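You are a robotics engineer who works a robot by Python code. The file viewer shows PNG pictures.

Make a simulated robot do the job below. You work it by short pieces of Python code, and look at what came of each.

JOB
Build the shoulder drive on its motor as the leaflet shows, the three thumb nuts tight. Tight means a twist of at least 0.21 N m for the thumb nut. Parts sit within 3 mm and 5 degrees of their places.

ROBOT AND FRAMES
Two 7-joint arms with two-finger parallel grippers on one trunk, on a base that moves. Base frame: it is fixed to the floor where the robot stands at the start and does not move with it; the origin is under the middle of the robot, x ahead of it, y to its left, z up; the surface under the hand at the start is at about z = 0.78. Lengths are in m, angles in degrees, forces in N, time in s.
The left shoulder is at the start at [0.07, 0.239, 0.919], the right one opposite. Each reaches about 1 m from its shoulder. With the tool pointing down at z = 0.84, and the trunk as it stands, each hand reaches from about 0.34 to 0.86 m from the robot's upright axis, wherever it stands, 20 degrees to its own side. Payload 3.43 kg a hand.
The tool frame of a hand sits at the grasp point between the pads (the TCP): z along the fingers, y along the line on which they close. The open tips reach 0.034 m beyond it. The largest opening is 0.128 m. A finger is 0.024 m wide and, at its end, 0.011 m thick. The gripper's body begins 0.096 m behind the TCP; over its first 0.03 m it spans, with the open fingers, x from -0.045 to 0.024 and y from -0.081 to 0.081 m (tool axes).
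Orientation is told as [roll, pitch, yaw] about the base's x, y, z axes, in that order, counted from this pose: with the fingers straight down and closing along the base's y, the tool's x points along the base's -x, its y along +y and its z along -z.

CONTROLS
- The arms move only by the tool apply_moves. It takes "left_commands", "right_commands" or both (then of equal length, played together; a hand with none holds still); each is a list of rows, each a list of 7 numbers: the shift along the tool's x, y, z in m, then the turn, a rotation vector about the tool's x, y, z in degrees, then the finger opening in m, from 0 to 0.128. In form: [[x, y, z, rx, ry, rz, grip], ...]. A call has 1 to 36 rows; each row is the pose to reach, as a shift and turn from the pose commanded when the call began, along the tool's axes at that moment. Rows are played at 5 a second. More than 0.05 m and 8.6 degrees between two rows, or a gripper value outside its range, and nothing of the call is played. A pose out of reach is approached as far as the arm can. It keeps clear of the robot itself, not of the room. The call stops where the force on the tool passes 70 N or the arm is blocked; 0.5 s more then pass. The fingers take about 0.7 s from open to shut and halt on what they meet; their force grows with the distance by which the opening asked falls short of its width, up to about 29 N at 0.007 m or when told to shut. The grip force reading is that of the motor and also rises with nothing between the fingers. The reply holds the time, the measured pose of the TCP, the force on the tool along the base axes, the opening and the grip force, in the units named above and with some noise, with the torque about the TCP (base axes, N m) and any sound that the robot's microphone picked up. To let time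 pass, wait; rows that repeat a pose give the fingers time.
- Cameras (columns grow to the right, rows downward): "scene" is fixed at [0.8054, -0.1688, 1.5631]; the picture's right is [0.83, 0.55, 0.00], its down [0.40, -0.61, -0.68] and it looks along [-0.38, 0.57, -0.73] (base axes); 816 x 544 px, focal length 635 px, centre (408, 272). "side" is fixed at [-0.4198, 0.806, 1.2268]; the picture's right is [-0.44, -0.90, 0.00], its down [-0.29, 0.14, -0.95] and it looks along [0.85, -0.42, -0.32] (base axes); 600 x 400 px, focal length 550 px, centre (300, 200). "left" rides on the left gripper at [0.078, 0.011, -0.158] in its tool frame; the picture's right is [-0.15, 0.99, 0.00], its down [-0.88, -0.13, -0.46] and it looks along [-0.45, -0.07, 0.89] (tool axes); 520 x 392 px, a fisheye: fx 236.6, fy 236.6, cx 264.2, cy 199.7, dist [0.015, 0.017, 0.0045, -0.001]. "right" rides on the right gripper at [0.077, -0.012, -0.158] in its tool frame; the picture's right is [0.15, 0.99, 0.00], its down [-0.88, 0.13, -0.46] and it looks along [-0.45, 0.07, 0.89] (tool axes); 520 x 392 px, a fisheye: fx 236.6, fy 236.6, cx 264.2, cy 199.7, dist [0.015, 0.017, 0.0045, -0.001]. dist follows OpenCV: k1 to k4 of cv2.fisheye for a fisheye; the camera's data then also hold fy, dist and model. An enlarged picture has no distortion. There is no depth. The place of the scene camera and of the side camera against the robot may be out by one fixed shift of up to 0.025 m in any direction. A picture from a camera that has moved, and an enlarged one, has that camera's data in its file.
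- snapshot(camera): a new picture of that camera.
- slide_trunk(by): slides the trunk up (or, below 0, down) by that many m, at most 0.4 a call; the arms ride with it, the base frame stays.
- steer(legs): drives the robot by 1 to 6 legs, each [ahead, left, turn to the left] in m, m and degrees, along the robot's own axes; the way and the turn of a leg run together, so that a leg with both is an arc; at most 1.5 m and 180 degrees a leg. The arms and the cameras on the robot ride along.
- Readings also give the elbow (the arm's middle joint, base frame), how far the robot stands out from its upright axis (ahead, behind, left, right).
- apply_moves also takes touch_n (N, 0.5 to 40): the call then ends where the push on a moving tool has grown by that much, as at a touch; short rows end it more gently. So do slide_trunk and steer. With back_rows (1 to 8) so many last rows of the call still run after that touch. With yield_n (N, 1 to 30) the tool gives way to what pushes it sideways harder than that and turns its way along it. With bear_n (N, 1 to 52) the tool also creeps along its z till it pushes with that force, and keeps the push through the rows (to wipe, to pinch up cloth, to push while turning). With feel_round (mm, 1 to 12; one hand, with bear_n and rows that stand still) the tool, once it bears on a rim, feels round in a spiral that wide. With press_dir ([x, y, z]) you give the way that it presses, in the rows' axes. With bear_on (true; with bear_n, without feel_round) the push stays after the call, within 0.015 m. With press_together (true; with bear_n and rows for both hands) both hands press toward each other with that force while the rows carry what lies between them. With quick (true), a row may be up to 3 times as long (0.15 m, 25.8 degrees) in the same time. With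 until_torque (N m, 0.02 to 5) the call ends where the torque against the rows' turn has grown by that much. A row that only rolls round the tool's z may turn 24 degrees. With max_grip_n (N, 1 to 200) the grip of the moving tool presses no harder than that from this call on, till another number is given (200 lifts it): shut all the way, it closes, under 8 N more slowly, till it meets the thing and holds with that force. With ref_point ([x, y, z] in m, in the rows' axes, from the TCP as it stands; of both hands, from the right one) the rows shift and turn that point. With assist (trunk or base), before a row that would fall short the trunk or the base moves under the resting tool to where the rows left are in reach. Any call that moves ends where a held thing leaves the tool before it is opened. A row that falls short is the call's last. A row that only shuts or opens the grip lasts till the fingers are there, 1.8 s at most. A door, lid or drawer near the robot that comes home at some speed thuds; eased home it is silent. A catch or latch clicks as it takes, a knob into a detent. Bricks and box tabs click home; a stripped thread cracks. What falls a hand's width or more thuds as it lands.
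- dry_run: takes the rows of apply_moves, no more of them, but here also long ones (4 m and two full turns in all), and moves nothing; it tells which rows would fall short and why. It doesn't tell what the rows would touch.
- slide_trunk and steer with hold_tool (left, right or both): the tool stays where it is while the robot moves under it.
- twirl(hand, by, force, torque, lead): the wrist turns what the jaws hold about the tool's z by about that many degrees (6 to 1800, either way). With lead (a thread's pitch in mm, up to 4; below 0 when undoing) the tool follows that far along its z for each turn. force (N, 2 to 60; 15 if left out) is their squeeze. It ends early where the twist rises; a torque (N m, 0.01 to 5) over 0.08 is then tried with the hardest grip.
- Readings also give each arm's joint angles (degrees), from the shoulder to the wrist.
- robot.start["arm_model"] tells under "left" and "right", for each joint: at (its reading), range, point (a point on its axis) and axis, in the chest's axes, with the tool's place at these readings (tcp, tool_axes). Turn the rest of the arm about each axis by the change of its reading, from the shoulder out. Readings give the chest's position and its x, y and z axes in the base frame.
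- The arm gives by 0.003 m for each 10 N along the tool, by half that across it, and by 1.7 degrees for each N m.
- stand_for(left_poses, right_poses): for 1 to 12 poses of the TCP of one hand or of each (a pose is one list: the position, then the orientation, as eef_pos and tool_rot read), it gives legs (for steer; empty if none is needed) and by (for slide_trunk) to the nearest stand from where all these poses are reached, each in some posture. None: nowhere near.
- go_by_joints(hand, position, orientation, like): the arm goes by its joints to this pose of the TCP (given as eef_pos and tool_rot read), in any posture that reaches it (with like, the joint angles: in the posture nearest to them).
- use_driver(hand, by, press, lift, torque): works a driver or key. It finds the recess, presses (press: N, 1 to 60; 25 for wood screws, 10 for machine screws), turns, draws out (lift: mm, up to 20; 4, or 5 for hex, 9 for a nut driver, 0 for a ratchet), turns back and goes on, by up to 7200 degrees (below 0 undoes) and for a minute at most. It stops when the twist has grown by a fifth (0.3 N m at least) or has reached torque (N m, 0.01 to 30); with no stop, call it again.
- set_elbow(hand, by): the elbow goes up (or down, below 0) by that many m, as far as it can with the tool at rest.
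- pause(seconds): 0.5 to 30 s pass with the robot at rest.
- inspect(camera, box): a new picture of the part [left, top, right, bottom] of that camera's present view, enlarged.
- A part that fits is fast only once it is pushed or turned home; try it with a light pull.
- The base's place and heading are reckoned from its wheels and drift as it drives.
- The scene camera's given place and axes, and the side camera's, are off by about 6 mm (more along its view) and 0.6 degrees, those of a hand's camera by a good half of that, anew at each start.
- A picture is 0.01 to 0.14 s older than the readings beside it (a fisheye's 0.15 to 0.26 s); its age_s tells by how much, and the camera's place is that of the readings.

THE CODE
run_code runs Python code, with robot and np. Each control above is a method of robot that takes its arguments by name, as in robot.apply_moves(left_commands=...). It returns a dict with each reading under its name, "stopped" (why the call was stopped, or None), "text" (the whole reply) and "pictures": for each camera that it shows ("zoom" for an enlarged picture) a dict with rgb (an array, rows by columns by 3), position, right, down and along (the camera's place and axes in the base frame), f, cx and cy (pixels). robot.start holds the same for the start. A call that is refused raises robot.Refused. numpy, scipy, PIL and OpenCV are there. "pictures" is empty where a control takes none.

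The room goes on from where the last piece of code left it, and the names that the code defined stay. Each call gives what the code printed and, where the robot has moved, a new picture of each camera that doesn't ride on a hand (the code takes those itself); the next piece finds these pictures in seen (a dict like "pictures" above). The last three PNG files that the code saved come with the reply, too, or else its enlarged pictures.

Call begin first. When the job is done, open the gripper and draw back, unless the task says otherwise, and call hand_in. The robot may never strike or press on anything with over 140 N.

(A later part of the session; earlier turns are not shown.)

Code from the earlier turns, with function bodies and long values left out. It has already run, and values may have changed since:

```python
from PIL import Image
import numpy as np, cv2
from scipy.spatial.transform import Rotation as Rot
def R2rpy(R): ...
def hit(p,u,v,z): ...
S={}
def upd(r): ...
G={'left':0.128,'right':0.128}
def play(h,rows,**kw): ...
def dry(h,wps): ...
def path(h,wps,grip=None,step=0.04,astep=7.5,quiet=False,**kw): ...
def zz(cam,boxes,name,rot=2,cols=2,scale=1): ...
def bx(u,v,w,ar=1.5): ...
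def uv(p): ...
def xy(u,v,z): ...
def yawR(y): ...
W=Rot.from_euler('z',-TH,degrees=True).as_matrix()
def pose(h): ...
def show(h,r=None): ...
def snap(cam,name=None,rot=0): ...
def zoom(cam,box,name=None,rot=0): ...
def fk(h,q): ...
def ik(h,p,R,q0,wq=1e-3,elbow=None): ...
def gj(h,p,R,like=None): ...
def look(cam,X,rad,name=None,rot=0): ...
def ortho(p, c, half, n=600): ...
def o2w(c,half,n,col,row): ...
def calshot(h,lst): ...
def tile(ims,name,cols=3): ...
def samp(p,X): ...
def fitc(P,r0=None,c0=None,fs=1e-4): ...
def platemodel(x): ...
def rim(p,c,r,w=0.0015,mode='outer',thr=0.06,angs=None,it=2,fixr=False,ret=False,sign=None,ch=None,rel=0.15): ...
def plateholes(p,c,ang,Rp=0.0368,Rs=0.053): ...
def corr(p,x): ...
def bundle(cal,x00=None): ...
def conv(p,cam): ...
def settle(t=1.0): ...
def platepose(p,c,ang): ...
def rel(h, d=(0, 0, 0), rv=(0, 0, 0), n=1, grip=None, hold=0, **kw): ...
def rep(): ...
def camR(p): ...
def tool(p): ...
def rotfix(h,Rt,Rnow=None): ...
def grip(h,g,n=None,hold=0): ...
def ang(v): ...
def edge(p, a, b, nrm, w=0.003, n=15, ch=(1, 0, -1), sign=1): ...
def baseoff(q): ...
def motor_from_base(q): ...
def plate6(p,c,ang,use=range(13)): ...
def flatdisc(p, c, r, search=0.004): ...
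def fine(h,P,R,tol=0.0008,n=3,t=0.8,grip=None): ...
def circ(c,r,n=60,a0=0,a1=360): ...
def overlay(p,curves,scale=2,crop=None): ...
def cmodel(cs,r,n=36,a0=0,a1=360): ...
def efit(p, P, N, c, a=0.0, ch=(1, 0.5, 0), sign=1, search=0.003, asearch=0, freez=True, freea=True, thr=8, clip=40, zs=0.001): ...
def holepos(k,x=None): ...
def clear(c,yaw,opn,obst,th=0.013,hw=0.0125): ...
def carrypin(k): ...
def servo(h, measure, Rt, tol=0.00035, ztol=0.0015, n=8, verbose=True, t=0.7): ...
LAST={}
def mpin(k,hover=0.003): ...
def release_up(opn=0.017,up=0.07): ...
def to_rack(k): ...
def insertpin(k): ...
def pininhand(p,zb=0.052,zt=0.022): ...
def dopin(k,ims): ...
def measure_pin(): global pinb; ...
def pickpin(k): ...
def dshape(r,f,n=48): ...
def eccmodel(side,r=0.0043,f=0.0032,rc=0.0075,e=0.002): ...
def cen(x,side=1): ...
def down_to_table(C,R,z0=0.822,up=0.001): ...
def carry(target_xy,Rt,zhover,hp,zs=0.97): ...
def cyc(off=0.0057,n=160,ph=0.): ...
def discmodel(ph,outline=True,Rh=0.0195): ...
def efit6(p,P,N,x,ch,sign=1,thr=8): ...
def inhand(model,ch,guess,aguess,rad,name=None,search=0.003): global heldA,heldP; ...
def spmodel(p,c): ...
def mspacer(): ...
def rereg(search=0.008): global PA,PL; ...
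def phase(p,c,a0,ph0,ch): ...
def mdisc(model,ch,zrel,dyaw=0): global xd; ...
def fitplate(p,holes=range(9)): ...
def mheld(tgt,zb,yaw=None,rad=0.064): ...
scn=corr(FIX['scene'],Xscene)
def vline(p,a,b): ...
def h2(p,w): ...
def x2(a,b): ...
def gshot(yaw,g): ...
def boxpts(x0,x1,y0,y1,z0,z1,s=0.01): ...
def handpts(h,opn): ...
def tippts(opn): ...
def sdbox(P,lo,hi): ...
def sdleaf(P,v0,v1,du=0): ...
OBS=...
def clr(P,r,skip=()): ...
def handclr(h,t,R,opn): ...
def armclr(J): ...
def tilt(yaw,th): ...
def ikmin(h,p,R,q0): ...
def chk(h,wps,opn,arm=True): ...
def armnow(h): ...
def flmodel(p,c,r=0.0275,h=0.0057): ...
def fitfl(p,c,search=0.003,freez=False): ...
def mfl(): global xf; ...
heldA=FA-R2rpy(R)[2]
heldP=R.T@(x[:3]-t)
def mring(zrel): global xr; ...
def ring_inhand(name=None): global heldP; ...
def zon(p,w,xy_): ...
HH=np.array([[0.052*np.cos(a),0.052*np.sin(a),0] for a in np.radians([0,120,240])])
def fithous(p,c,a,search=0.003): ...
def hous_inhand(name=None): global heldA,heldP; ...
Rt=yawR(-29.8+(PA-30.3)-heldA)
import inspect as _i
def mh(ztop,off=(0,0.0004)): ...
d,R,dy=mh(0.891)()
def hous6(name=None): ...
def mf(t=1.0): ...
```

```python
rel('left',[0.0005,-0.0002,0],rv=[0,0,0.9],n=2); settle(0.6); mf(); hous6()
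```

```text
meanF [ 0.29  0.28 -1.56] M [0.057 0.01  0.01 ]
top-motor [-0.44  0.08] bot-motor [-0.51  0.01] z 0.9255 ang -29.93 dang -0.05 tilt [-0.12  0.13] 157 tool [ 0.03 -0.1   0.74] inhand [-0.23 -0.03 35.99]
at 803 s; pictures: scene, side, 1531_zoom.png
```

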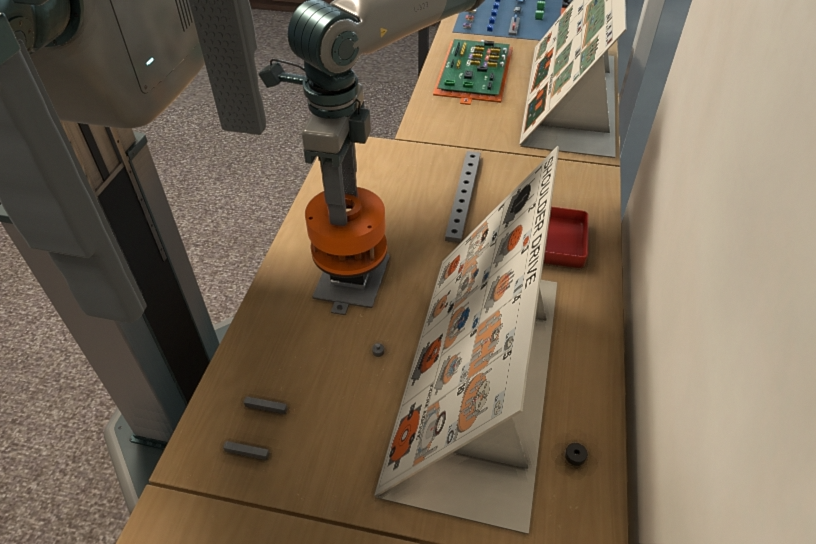

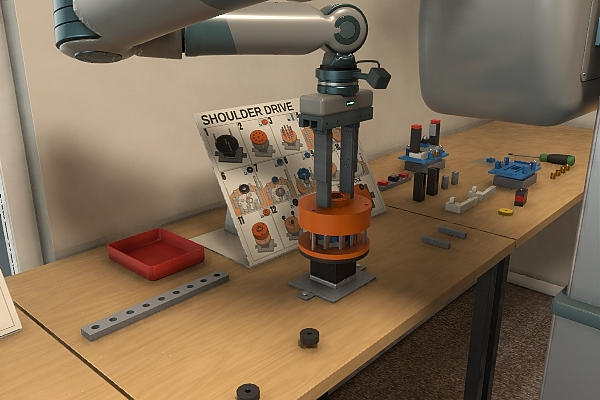

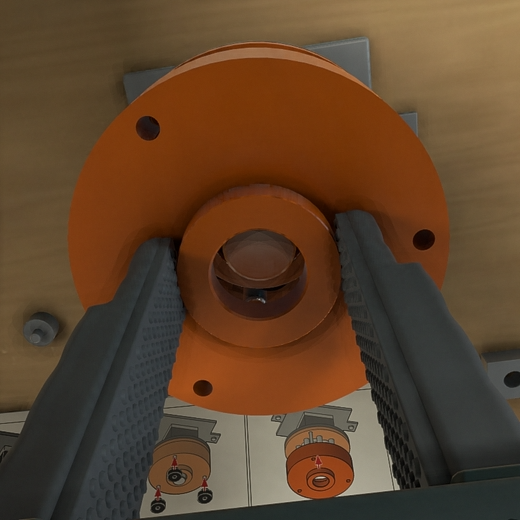

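```python
def mh2(ztop,off=(0,-0.00012),a=-29.65):
    def f():
        x6,xy,bot=hous6()
        return np.r_[xy+off-bot[:2],ztop-x6[2]],LAST['R'],a-x6[3]
    return f
for it in range(5):
    d,R,dy=mh2(0.9250)()
    if np.linalg.norm(d[:2])<0.00022 and abs(dy)<0.15: break
    rel('left',d*[0.8,0.8,0.5],rv=[0,0,dy*0.9],n=1); settle(0.6)
mf(0.5)
r=rel('left',[0,0,-0.008],n=8,touch_n=5,yield_n=2,hold=1); show('left'); mf(0.5); hous6()
```

```text
top-motor [-0.41  0.09] bot-motor [-0.54 -0.04] z 0.9256 ang -29.95 dang -0.05 tilt [-0.22  0.24] 156 tool [ 0.03 -0.1   0.74] inhand [-0.23 -0.02 35.94]
top-motor [-0.24 -0.17] bot-motor [-0.35 -0.26] z 0.9243 ang -29.54 dang -0.07 tilt [-0.16  0.19] 155 tool [ 0.13 -0.09  1.17] inhand [-0.24 -0.04 35.97]
top-motor [ 0.13 -0.53] bot-motor [ 0.04 -0.59] z 0.9244 ang -29.45 dang -0.07 tilt [-0.11  0.16] 155 tool [ 0.08 -0.05  1.24] inhand [-0.25 -0.05 36.01]
top-motor [-0.4   0.04] bot-motor [-0.34  0.09] z 0.9257 ang -29.41 dang -0.07 tilt [ 0.09 -0.11] 152 tool [ 0.15 -0.13  1.24] inhand [-0.25 -0.09 36.05]
top-motor [ 0.69 -0.01] bot-motor [0.62 0.08] z 0.9264 ang -29.98 dang -0.1 tilt [0.16 0.12] 154 tool [0.25 0.05 0.69] inhand [-0.28 -0.05 36.04]
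  meanF [ 0.52  0.29 -1.23] M [-0.007 -0.019  0.02 ]
left pos [0.4452 0.227  0.9579] rpy [0.9 0.  1.1] F [ 0.  -0.4 -0.7] M [0.02 0.02 0.  ] open 0.0482 gf 28.4 stop stopped in row 5 (left hand): the force on the tool changed by as much as was asked; the commanded pose now lies on the row's line, as far along as the tool got
  meanF [ 0.9  -0.06 -0.9 ] M [0.029 0.021 0.02 ]
top-motor [ 0.09 -0.68] bot-motor [-0.03 -0.36] z 0.923 ang -29.71 dang -0.21 tilt [0.57 0.19] 148 tool [0.69 0.08 1.02] inhand [-0.27 -0.08 35.97]
at 811 s; pictures: scene, side, 1546_zoom.png, 1550_zoom.png, 1557_zoom.png
```

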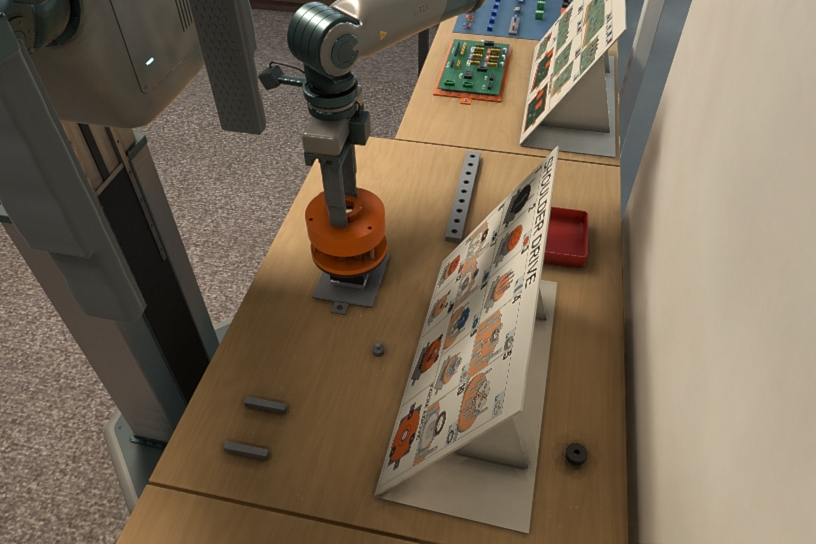

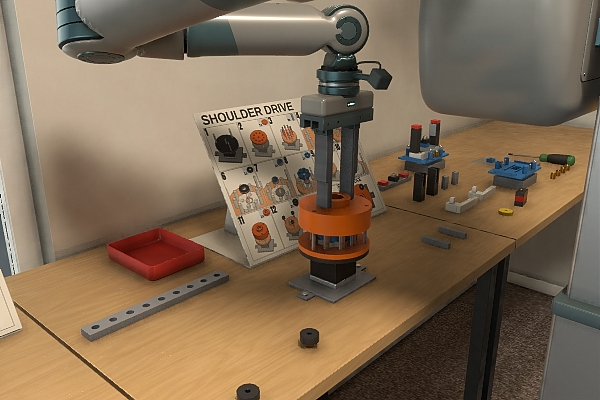

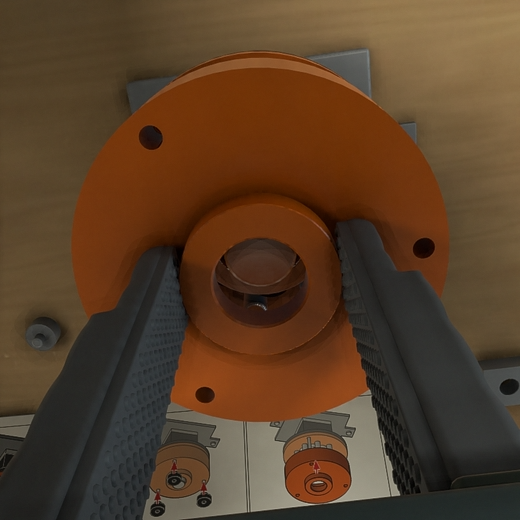

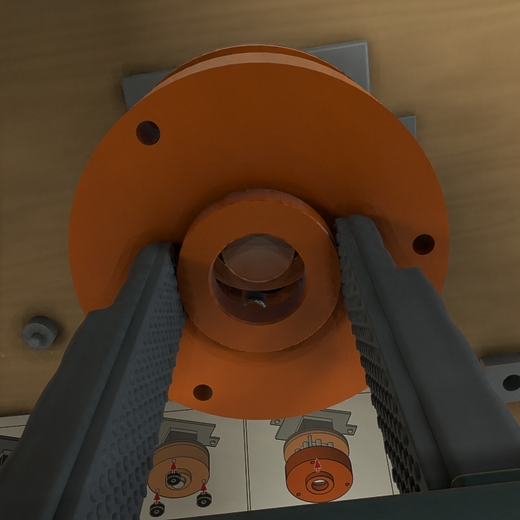

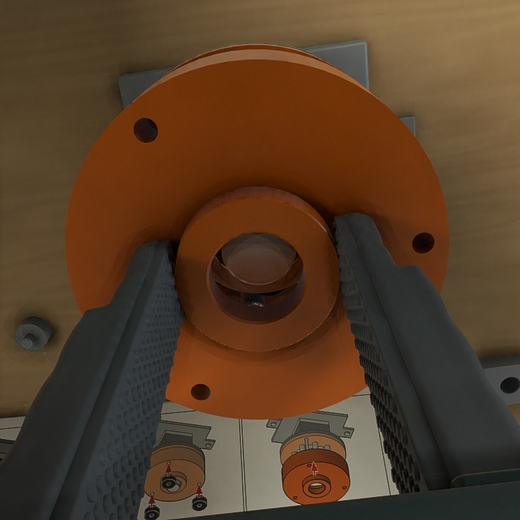

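```python
rel('left',[0,0.0007,-0.0007],rv=[-0.4,0,0],n=2); settle(0.6); mf(0.5); hous6()
r=rel('left',[0,0,-0.005],n=6,touch_n=6,yield_n=2,hold=1); show('left'); mf(0.5); hous6()
```

```text
meanF [-0.03 -0.18 -1.64] M [-0.026 -0.011  0.02 ]
top-motor [-0.07  0.19] bot-motor [-0.18  0.18] z 0.9219 ang -29.7 dang -0.19 tilt [-0.02  0.19] 150 tool [ 0.27 -0.07  1.07] inhand [-0.26 -0.02 35.99]
left pos [0.4455 0.2266 0.9534] rpy [ 0.3 -0.1  1.1] F [ 0.  -0.2 -1.2] M [-0.01 -0.03 -0.01] open 0.0482 gf 28.4 stop None
  meanF [ 0.37 -0.32 -1.12] M [-0.027 -0.043 -0.02 ]
top-motor [-0.   -0.37] bot-motor [ 0.04 -0.22] z 0.9173 ang -29.67 dang -0.1 tilt [ 0.25 -0.08] 152 tool [ 0.28 -0.09  1.07] inhand [-0.27 -0.1  36.06]
at 815 s; pictures: scene, side, 1563_zoom.png, 1567_zoom.png
```

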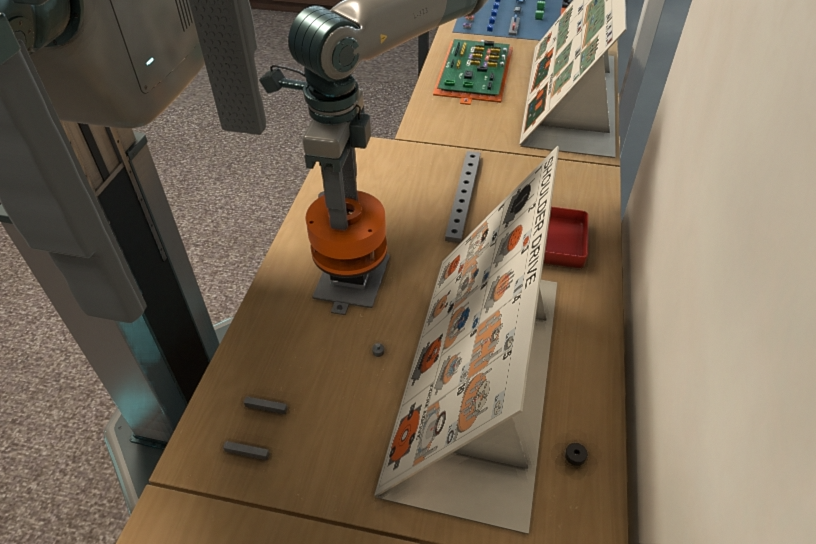

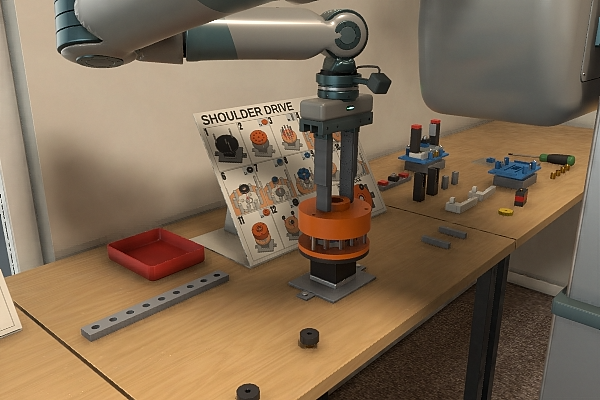

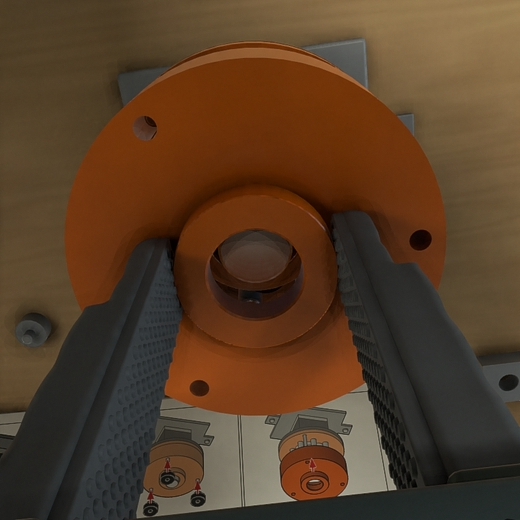

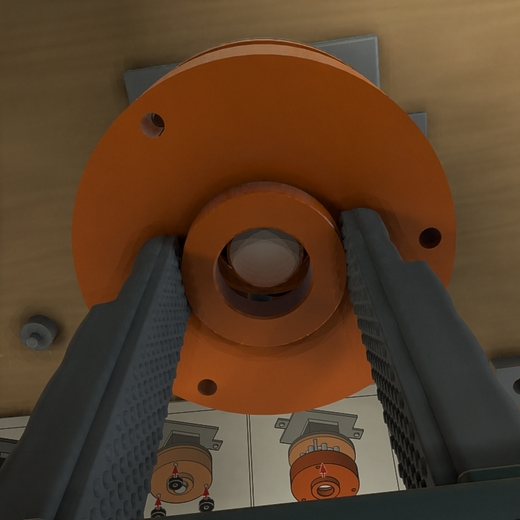

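```python
for k in range(3):
    r=rel('left',[0,0,-0.010],n=8,touch_n=6,yield_n=2,hold=1); show('left'); mf(0.5); hous6()
    if r['stopped']: break
a=look('side',[0.4457,0.2274,0.875],0.075,'s.png'); b=look('scene',[0.4457,0.2274,0.875],0.075,'c.png'); Image.fromarray(LAST['p']['rgb']).save('z.png')
```

```text
left pos [0.446 0.227 0.943] rpy [ 0.3 -0.1  1.1] F [ 1.  -0.8 -1.9] M [-0.02  0.02 -0.01] open 0.0482 gf 27.9 stop None
  meanF [-0.29  0.24 -1.6 ] M [0. 0. 0.]
top-motor [ 0.17 -0.53] bot-motor [ 0.23 -0.39] z 0.9069 ang -29.65 dang -0.1 tilt [ 0.25 -0.12] 155 tool [ 0.35 -0.05  1.12] inhand [-0.29 -0.08 36.04]
left pos [0.4463 0.2274 0.9329] rpy [ 0.3 -0.1  1.1] F [ 0.9 -0.8 -1.5] M [ 0.   -0.02  0.  ] open 0.0482 gf 28.9 stop None
  meanF [ 0.25 -0.3  -1.44] M [ 0.03  -0.033 -0.05 ]
top-motor [-0.29  0.07] bot-motor [-0.33  0.07] z 0.8975 ang -29.76 dang -0.12 tilt [0.   0.06] 104 tool [ 0.24 -0.08  1.05] inhand [-0.26 -0.02 35.93]
left pos [0.4444 0.228  0.9329] rpy [0.3 0.  1.1] F [-0.3 -0.7 -1.9] M [ 0.01  0.04 -0.02] open 0.0482 gf 28.5 stop stopped in row 5 (left hand): the force on the tool changed by as much as was asked; the commanded pose now lies on the row's line, as far along as the tool got
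  meanF [-0.59 -0.1  -2.21] M [-0.001  0.108  0.09 ]
top-motor [ 0.26 -0.25] bot-motor [ 0.59 -0.26] z 0.8964 ang -29.71 dang -0.05 tilt [-0.02 -0.59] 98 tool [ 0.27 -0.01  1.24] inhand [-0.33 -0.03 35.9 ]
at 822 s; pictures: scene, side, s.png, c.png, z.png
```

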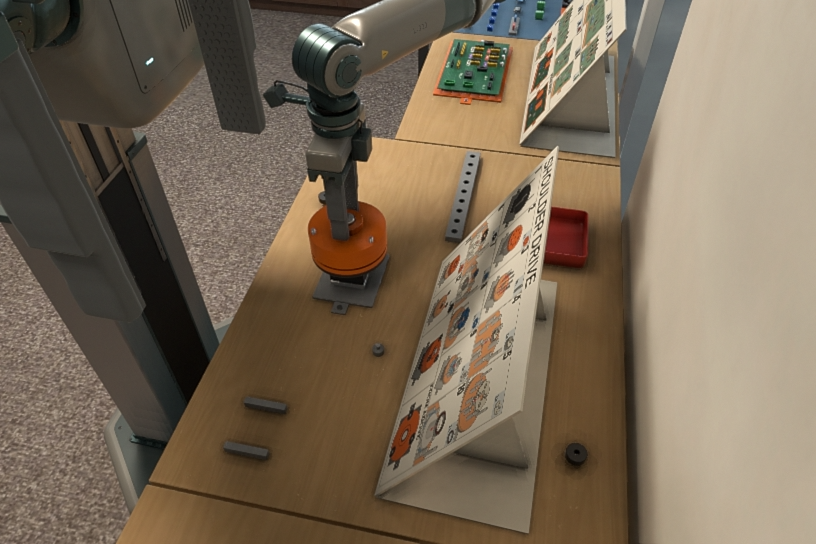

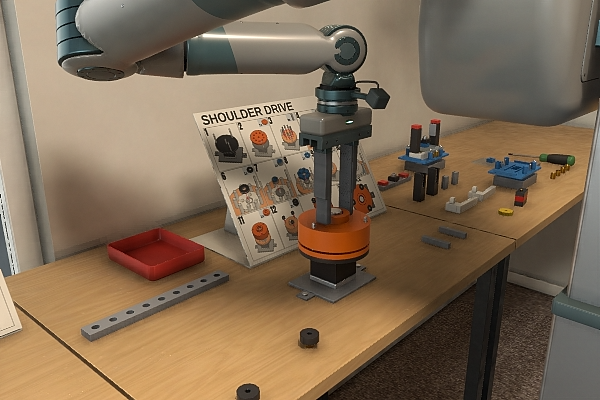

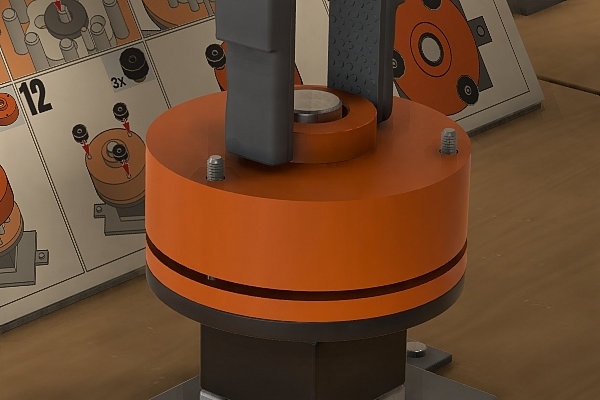

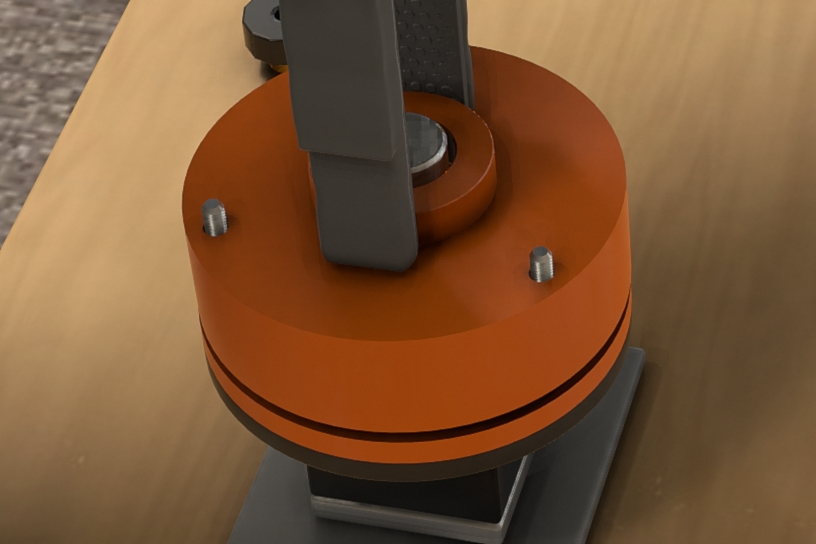

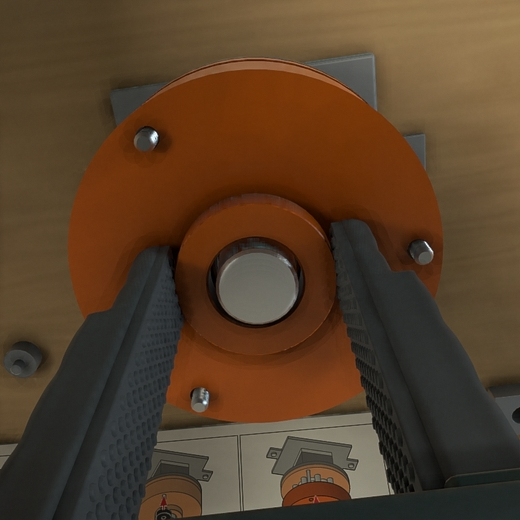

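```python
def wig(h,r=0.0005,yaw=0.3,n=12,dz=0.0,**kw):
    R=pose(h)[1]; rows=[]
    for i in range(n):
        a=2*np.pi*i/6; d=np.array([r*np.cos(a),r*np.sin(a),-dz*(i+1)/n]); rv=np.array([0,0,yaw*np.sin(a*1.5)])
        rows.append([*map(float,R.T@d),*map(float,R.T@rv),G[h]])
    rows+=[[*map(float,R.T@np.array([0,0,-dz])),0,0,0,G[h]]]*2
    return play(h,rows,**kw)
r=wig('left',bear_n=4); show('left'); print(r['text'][-400:]); mf(0.5); hous6()
a=look('side',[0.4457,0.2274,0.875],0.075,'s.png'); b=look('scene',[0.4457,0.2274,0.875],0.075,'c.png'); Image.fromarray(LAST['p']['rgb']).save('z.png')
```

```text
left pos [0.4458 0.2268 0.9278] rpy [ 0.2 -0.2  1.1] F [ 0.9 -0.5  2.4] M [-0.18  0.08 -0.01] open 0.0482 gf 28.6 stop None
.5, -120.0, 106.9, 120.5, -113.4, 38.6]
right_elbow: [0.4113, -0.2775, 1.471]
left joints allow a turn about the tool's z of: [330.0, -60.0]
trunk travel left (down, up): [-0.79, 0.15]
robot x, y, heading: [0.0296, 0.2472, 21.1]
stands out: [0.565, 0.299, 0.386, 0.711]
chest position: [0.0374, 0.2499, 1.3098]
chest axes: [[0.9337, 0.3582, -0.003], [-0.3582, 0.9337, 0.0017], [0.0034, -0.0005, 1.0]]
  meanF [ 0.27 -0.2   2.16] M [-0.066  0.079  0.01 ]
top-motor [ 0.42 -0.15] bot-motor [ 0.46 -0.22] z 0.8906 ang -29.9 dang -0.05 tilt [-0.11 -0.08] 97 tool [ 0.13 -0.26  1.18] inhand [-0.28 -0.01 35.91]
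at 826 s; pictures: scene, side, s.png, c.png, z.png
```

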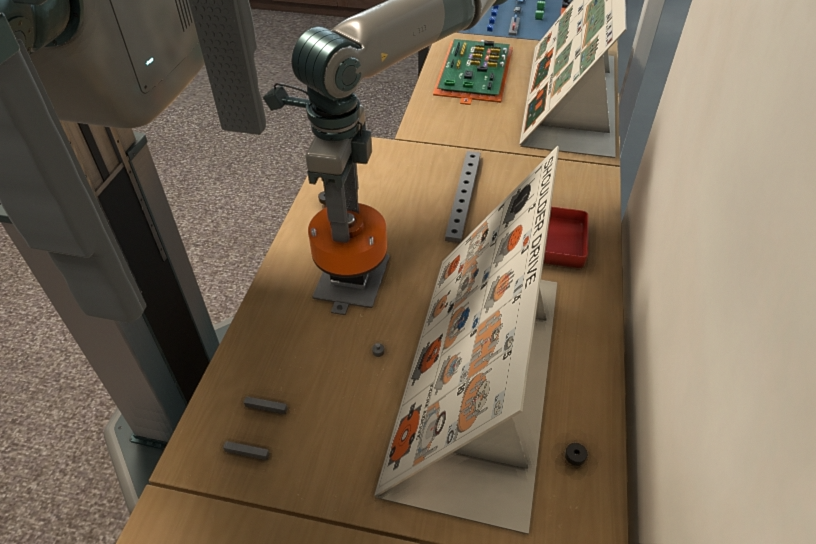

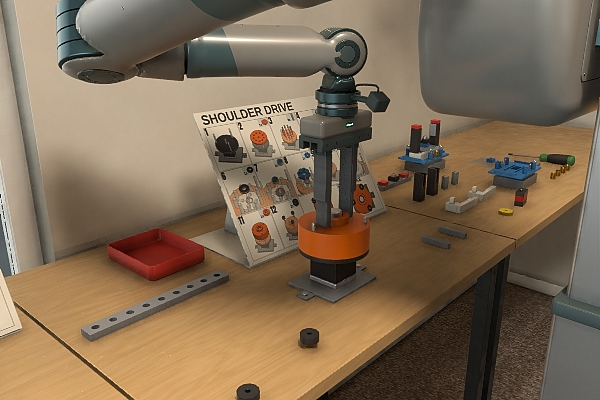

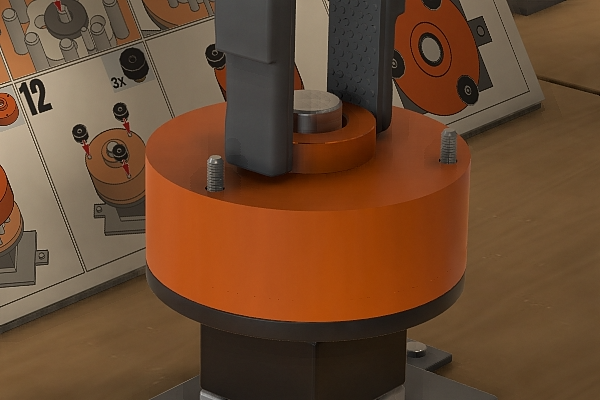

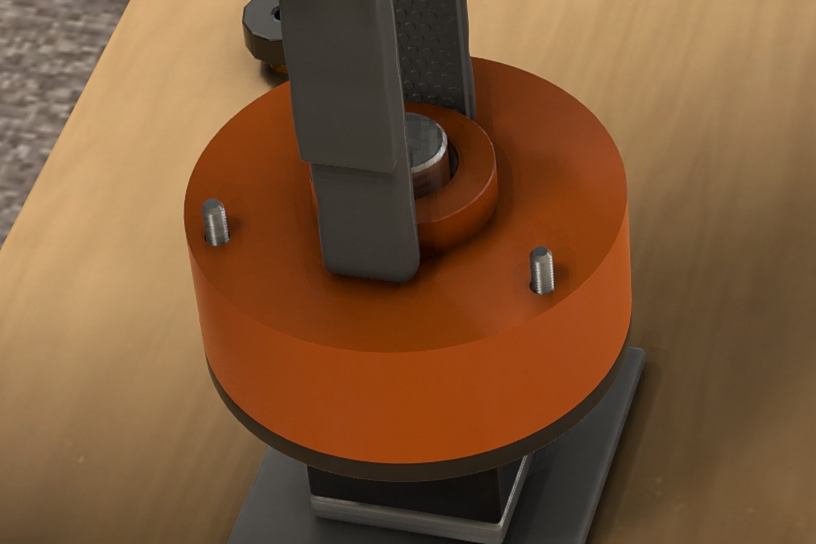

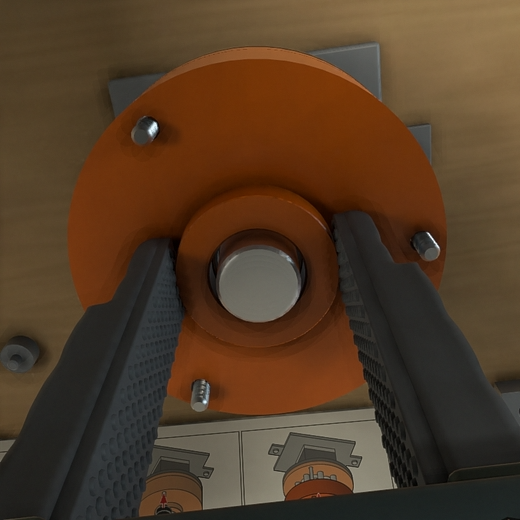

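```python
grip('left',0.058); show('left')
rel('left',[0,0,0.03],n=4); rel('left',[0,0,0.04],n=2); settle(0.6); show('left')
p=look('left',[0.4457,0.2274,0.893],0.07,'z.png')
a=look('side',[0.4457,0.2274,0.875],0.075,'s.png'); snap('left','l.png');
```

```text
left pos [0.4449 0.225  0.9279] rpy [ 0.2 -0.1  1.1] F [ 0.2  0.5 -0.7] M [ 0.02 -0.01 -0.01] open 0.0578 gf 0.0 stop None
left pos [0.4449 0.225  0.9279] rpy [ 0.2 -0.1  1.1] F [ 0.2  0.5 -0.7] M [ 0.02 -0.01 -0.01] open 0.0578 gf 0.0 stop None
left pos [0.4458 0.2259 0.9971] rpy [ 0.2 -0.1  1.1] F [-0.1  0.1 -0.5] M [ 0.01 -0.01  0.  ] open 0.0578 gf 0.0 stop None
at 829 s; pictures: scene, side, z.png, s.png, l.png
```

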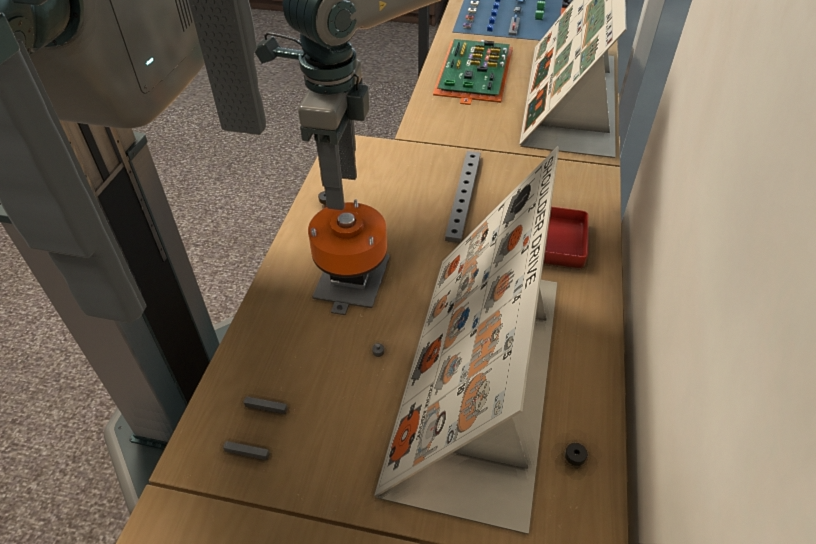

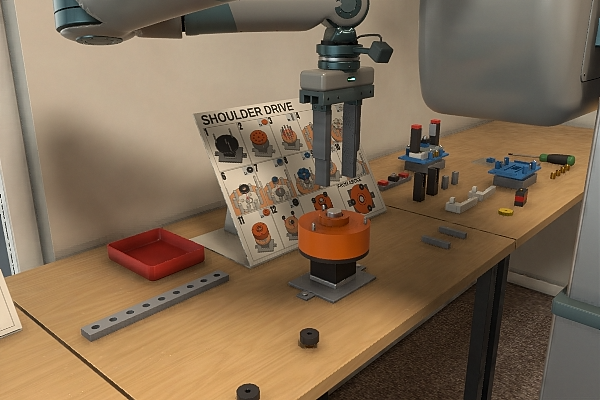

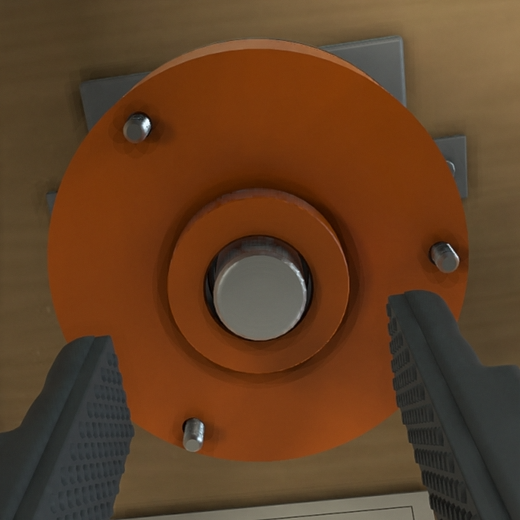

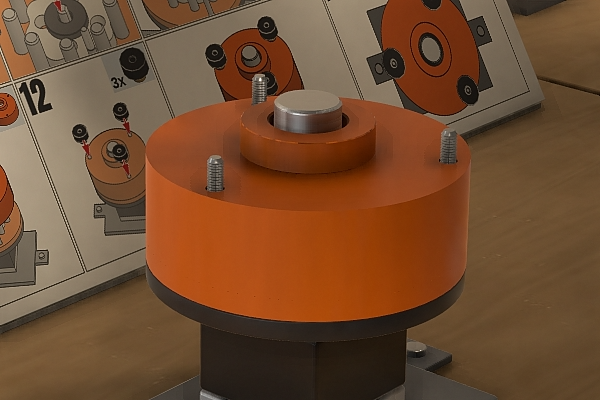

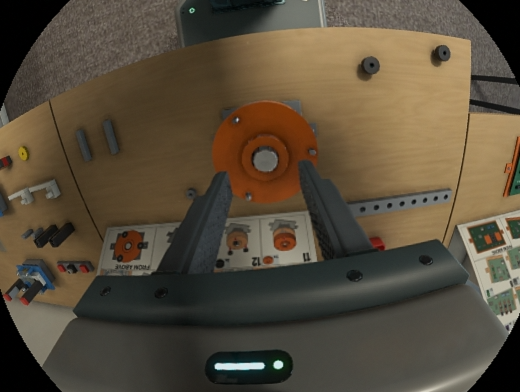

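```python
print(OBS)
look('side',[0.34,0.41,0.79],0.03,'a.png'); look('scene',[0.824,-0.019,0.79],0.03,'b.png'); look('left',[0.34,0.41,0.79],0.03,'c.png');
print({k:S[k] for k in S if 'joint' in k or 'chest' in k or 'robot' in k})
```

```text
{'wall': <function <lambda> at 0x7f1164f4b600>, 'leaf': <function <lambda> at 0x7f1164f4ed40>, 'leaf2': <function <lambda> at 0x7f1164f4f6a0>, 'tray': <function <lambda> at 0x7f1164f4ae80>, 'motor': <function <lambda> at 0x7f1164f4f060>, 'nb': <function <lambda> at 0x7f1164f4e480>, 'table': <function <lambda> at 0x7f1164f4f100>}
{'left_joint angles': [80.5, 12.5, -96.8, 137.2, 77.0, -91.1, 126.5], 'right_joint angles': [154.9, 68.5, -119.9, 107.0, 120.5, -113.4, 38.7], 'robot x, y, heading': [0.0295, 0.2471, 21.1], 'chest position': [0.0375, 0.2498, 1.3098], 'chest axes': [[0.9337, 0.3582, -0.0031], [-0.3582, 0.9337, 0.0018], [0.0035, -0.0005, 1.0]], "right joints allow a turn about the tool's z of": [140.0, -200.0], "left joints allow a turn about the tool's z of": [300.0, -50.0]}
at 829 s; pictures: a.png, b.png, c.png
```

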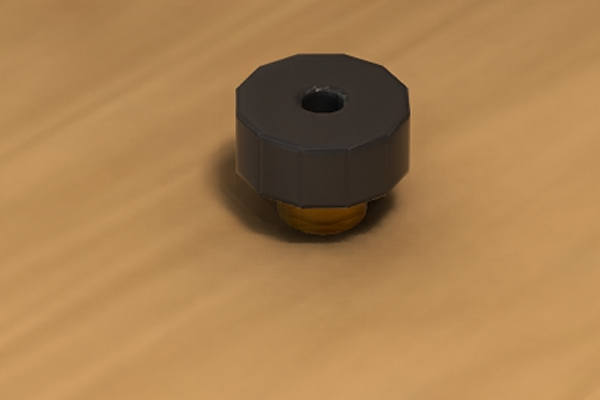

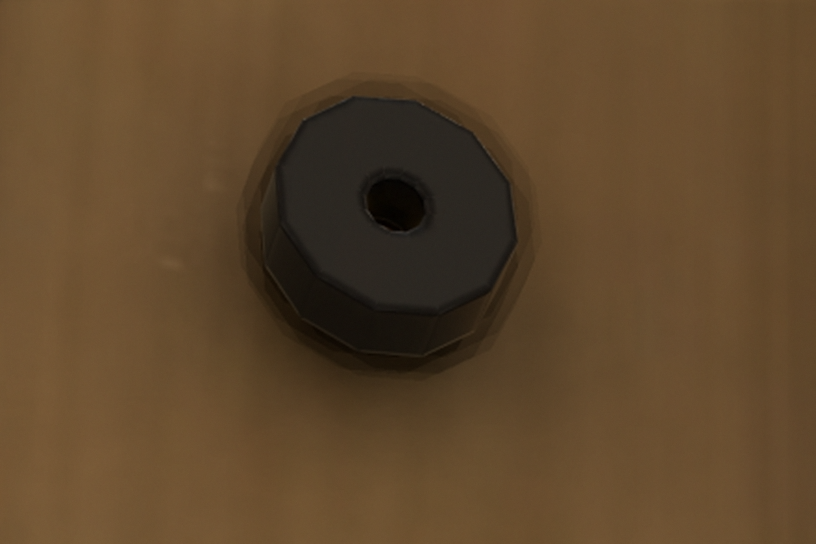

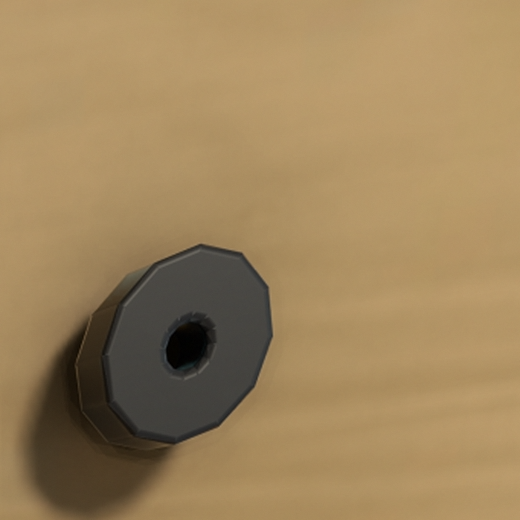

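```python
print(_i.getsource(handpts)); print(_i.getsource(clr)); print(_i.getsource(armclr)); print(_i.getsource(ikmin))
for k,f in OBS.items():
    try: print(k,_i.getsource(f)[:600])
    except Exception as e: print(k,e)
dry('left',[([0.47,0.30,1.10],yawR(0)),([0.52,0.50,1.28],yawR(0))])
chk('left',[([0.47,0.30,1.10],yawR(0)),([0.52,0.50,1.28],yawR(0))],0.058)
```

```text
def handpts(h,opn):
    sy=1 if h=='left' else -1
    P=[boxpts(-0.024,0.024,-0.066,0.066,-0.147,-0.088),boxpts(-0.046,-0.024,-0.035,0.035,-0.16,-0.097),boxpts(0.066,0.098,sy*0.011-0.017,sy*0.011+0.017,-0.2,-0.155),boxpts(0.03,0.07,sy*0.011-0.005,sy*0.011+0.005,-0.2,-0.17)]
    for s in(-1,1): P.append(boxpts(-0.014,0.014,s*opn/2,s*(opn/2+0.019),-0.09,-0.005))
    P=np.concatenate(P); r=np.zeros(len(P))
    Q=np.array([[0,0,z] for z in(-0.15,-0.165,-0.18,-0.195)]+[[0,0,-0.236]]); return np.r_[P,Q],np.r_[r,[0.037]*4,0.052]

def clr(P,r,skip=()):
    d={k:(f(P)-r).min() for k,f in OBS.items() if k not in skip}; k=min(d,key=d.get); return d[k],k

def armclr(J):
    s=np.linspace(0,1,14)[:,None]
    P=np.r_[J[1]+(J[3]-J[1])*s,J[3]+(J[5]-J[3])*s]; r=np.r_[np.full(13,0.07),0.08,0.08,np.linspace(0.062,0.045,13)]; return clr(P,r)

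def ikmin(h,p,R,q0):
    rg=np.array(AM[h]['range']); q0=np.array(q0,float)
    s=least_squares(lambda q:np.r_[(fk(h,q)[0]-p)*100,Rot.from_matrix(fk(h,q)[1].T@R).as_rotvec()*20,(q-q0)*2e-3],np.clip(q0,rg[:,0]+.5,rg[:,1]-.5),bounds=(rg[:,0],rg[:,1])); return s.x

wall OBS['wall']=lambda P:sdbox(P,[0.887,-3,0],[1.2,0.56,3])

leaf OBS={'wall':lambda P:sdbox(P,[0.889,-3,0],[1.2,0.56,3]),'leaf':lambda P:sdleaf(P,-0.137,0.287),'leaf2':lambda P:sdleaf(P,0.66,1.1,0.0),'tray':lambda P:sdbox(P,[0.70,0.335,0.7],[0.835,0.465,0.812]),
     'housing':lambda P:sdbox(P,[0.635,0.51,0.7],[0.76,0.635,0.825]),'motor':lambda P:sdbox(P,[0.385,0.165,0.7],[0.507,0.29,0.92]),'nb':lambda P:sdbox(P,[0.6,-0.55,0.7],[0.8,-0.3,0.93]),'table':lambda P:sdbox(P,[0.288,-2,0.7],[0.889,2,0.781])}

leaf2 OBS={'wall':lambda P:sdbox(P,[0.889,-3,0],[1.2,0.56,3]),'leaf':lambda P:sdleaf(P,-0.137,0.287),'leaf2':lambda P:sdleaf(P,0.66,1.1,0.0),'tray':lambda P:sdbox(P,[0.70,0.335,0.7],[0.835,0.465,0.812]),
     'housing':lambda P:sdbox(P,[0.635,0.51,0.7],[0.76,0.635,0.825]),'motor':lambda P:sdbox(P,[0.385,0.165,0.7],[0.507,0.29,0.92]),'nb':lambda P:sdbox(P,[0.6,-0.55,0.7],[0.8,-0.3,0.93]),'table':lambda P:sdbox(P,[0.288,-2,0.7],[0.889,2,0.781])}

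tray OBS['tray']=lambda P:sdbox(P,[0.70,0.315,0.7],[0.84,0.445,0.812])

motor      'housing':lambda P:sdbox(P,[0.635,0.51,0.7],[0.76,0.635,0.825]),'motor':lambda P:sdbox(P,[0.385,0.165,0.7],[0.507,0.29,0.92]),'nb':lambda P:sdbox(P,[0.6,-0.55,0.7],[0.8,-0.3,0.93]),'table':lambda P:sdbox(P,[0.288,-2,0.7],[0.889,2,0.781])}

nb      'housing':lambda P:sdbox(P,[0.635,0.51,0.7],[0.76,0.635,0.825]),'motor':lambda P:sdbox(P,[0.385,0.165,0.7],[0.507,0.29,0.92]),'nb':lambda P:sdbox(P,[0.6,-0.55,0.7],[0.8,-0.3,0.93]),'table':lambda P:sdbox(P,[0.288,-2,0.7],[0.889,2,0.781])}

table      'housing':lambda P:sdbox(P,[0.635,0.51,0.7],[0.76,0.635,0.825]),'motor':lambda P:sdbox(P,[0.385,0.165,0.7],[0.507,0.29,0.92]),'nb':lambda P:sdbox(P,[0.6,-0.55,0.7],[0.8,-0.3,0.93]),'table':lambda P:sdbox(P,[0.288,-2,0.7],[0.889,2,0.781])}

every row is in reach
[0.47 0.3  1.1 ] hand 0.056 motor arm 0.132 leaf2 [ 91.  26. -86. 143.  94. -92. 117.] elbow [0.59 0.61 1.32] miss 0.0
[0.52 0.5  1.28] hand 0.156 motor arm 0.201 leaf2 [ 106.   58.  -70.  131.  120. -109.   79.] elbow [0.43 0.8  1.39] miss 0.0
at 829 s; pictures: scene, side
```

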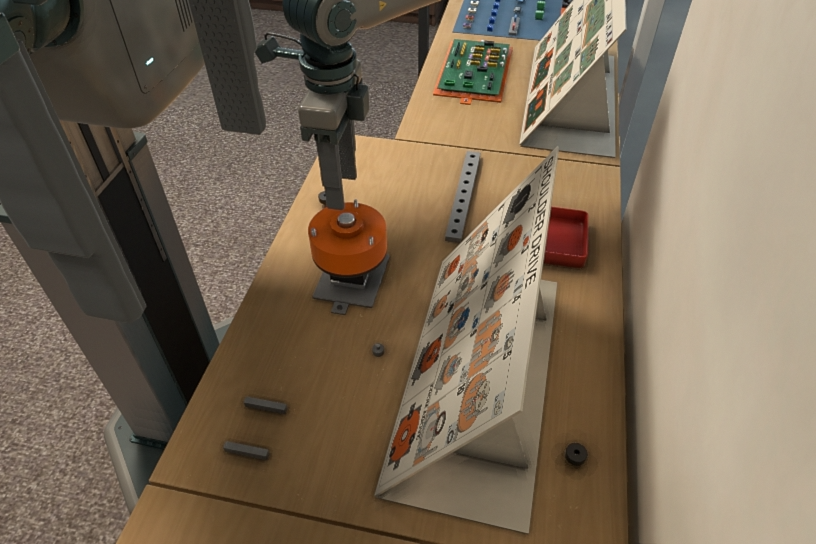

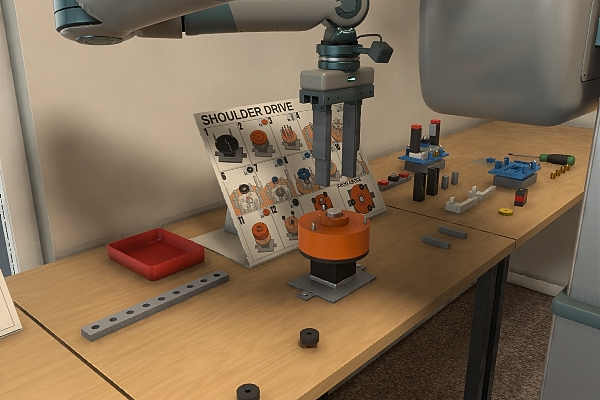

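```python
path('left',[([0.47,0.30,1.10],yawR(0)),([0.52,0.50,1.28],yawR(0))]); armnow('left'); armnow('right')
cz=S['chest position'][2]; print(cz)
r=upd(robot.slide_trunk(by=1.13-cz)); print(r['stopped'],S['chest position']); show('left'); show('right'); armnow('left'); armnow('right')
snap('right','r.png');
```

```text
left pos [0.5198 0.5026 1.2791] rpy [0.  0.  0.1] F [-0.3 -0.4  1. ] M [ 0.03 -0.    0.  ] open 0.0578 gf 0.1 stop None
  joints [110.6, 58.5, -74.8, 131.0, 120.3, -106.4, 78.7] elbow [0.424 0.807 1.406] arm clear (np.float64(0.32629351271510704), 'wall') hand clear (np.float64(0.26870004272359005), 'leaf')
  joints [154.8, 68.5, -120.0, 106.7, 120.4, -113.5, 38.4] elbow [ 0.282 -0.408  1.47 ] arm clear (np.float64(0.30495080850631257), 'wall') hand clear (np.float64(0.29516518022196686), 'wall')
1.3087
None [0.0356, 0.2508, 1.1304]
left pos [0.5201 0.5018 1.1027] rpy [ 0.1 -0.1  0.1] F [ 0.   0.  -0.7] M [ 0.01  0.02 -0.01] open 0.0578 gf 0.1 stop None
right pos [ 0.5396 -0.2417  1.2021] rpy [ 0.   0.  -0.2] F [ 0.6 -0.4  0.5] M [-0.02  0.01 -0.01] open 0.1279 gf 0.1 stop None
  joints [110.8, 58.5, -75.2, 131.0, 120.3, -106.2, 78.7] elbow [0.425 0.809 1.228] arm clear (np.float64(0.26211451673690855), 'motor') hand clear (np.float64(0.19226109059622176), 'leaf2')
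  joints [154.8, 68.5, -120.0, 106.7, 120.3, -113.5, 38.4] elbow [ 0.28  -0.404  1.288] arm clear (np.float64(0.27139024555284186), 'motor') hand clear (np.float64(0.21280321137650812), 'leaf')
at 835 s; pictures: scene, side, r.png
```

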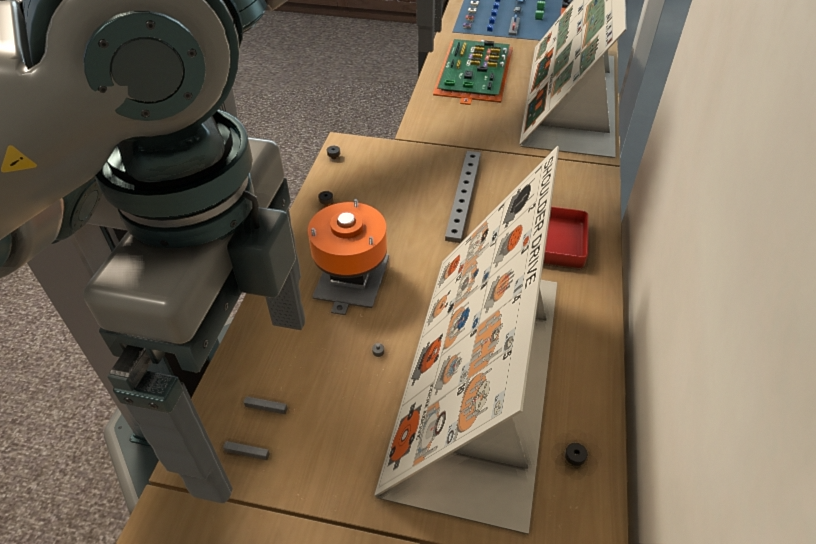

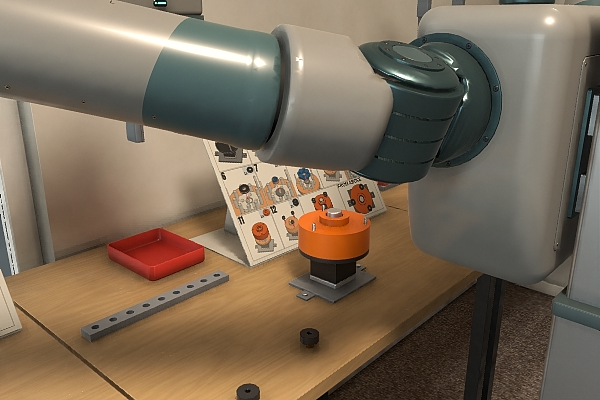

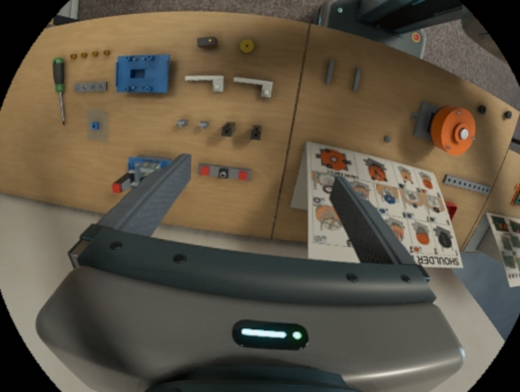

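```python
ps=snap('scene'); ps.update({k:scn[k] for k in ('position','right','down','along')})
print(hit(ps,576.5,452,0.802), hit(ps,378,349,0.79),hit(ps,247,401,0.79),hit(ps,286,408,0.79),hit(ps,226,446,0.79),hit(ps,268,454,0.79))
print('leaflet base corners',hit(ps,375,495,0.783),hit(ps,528,532,0.783),hit(ps,557,282,0.783))
N3=np.array([0.824,-0.019,0.801])
for yaw,th in [(80,50),(75,50),(70,50),(75,45),(72,55)]:
    Rg=tilt(yaw,th); Pg=N3-Rg[:,2]*0.026
    print(yaw,th)
    chk('right',[([0.64,-0.23,1.14],tilt(yaw/2,th/2)),([0.77,-0.19,1.02],Rg),(Pg-Rg[:,2]*0.12,Rg),(Pg,Rg)],0.042)
```

```text
[ 0.8209 -0.0243  0.802 ] [0.5261 0.0876 0.79  ] [ 0.3696 -0.0396  0.79  ] [ 0.4267 -0.0382  0.79  ] [ 0.3691 -0.1102  0.79  ] [ 0.4276 -0.1088  0.79  ]
leaflet base corners [ 0.5777 -0.129   0.783 ] [ 0.7708 -0.1334  0.783 ] [0.7803 0.2905 0.783 ]
80 50
[ 0.64 -0.23  1.14] hand 0.119 leaf arm 0.248 leaf [ 143.   76. -117.  107.  113.  -86.   -8.] elbow [ 0.28 -0.43  1.23] miss 0.0
[ 0.77 -0.19  1.02] hand 0.018 leaf arm 0.104 wall [ 107.   64. -110.   75.  147.  -74.  -79.] elbow [ 0.4  -0.39  1.18] miss 0.0
[ 0.8046 -0.1291  0.8948] hand -0.011 nb arm 0.069 wall [  93.   57. -110.   73.  149.  -61.  -86.] elbow [ 0.45 -0.36  1.13] miss 0.0
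[ 0.8205 -0.0386  0.8177] hand -0.011 nb arm 0.039 nb [  86.   49. -110.   75.  150.  -49.  -86.] elbow [ 0.49 -0.32  1.1 ] miss 0.0
75 50
[ 0.64 -0.23  1.14] hand 0.119 leaf arm 0.25 leaf [ 144.   76. -117.  108.  112.  -85.   -5.] elbow [ 0.28 -0.43  1.23] miss 0.0
[ 0.77 -0.19  1.02] hand 0.017 leaf arm 0.119 wall [ 108.   66. -111.   79.  145.  -68.  -74.] elbow [ 0.39 -0.4   1.18] miss 0.0
[ 0.7951 -0.127   0.8948] hand -0.01 nb arm 0.072 nb [  95.   60. -111.   80.  147.  -54.  -81.] elbow [ 0.43 -0.38  1.14] miss 0.0
[ 0.8188 -0.0382  0.8177] hand -0.01 nb arm 0.042 nb [  87.   50. -111.   79.  148.  -42.  -81.] elbow [ 0.48 -0.33  1.1 ] miss 0.0
70 50
[ 0.64 -0.23  1.14] hand 0.118 leaf arm 0.253 leaf [ 144.   76. -118.  108.  111.  -85.   -2.] elbow [ 0.28 -0.43  1.23] miss 0.0
[ 0.77 -0.19  1.02] hand 0.015 leaf arm 0.134 wall [ 109.   68. -112.   83.  143.  -63.  -69.] elbow [ 0.37 -0.41  1.18] miss 0.0
[ 0.7857 -0.1241  0.8948] hand -0.004 nb arm 0.072 nb [  96.   63. -113.   86.  145.  -47.  -75.] elbow [ 0.41 -0.39  1.14] miss 0.0
[ 0.8172 -0.0377  0.8177] hand -0.007 nb arm 0.039 leaf [  88.   52. -112.   84.  145.  -36.  -75.] elbow [ 0.48 -0.34  1.11] miss 0.0
75 45
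[ 0.64 -0.23  1.14] hand 0.119 leaf arm 0.246 leaf [ 143.   74. -117.  107.  112.  -87.   -5.] elbow [ 0.29 -0.43  1.24] miss 0.0
[ 0.77 -0.19  1.02] hand 0.018 leaf arm 0.115 wall [ 110.   65. -111.   79.  140.  -70.  -70.] elbow [ 0.39 -0.4   1.19] miss 0.0
[ 0.7973 -0.1187  0.9042] hand 0.015 nb arm 0.088 wall [  98.   58. -112.   82.  141.  -54.  -73.] elbow [ 0.44 -0.37  1.15] miss 0.0
[ 0.8192 -0.0368  0.8194] hand 0.01 leaf arm 0.034 leaf [  89.   49. -112.   81.  141.  -43.  -73.] elbow [ 0.49 -0.33  1.11] miss 0.0
72 55
[ 0.64 -0.23  1.14] hand 0.118 leaf arm 0.256 leaf [ 144.   77. -117.  109.  111.  -83.   -4.] elbow [ 0.27 -0.43  1.22] miss 0.0
[ 0.77 -0.19  1.02] hand 0.015 leaf arm 0.132 wall [ 107.   68. -111.   80.  150.  -64.  -76.] elbow [ 0.37 -0.41  1.17] miss 0.0
[ 0.787  -0.1327  0.8847] hand -0.024 nb arm 0.045 nb [  92.   62. -111.   82.  153.  -50.  -86.] elbow [ 0.41 -0.39  1.13] miss 0.0
[ 0.8174 -0.0393  0.8159] hand -0.027 nb arm 0.02 nb [  85.   52. -110.   81.  155.  -39.  -87.] elbow [ 0.47 -0.34  1.09] miss 0.0
at 835 s; pictures: none, as the robot has not moved
```

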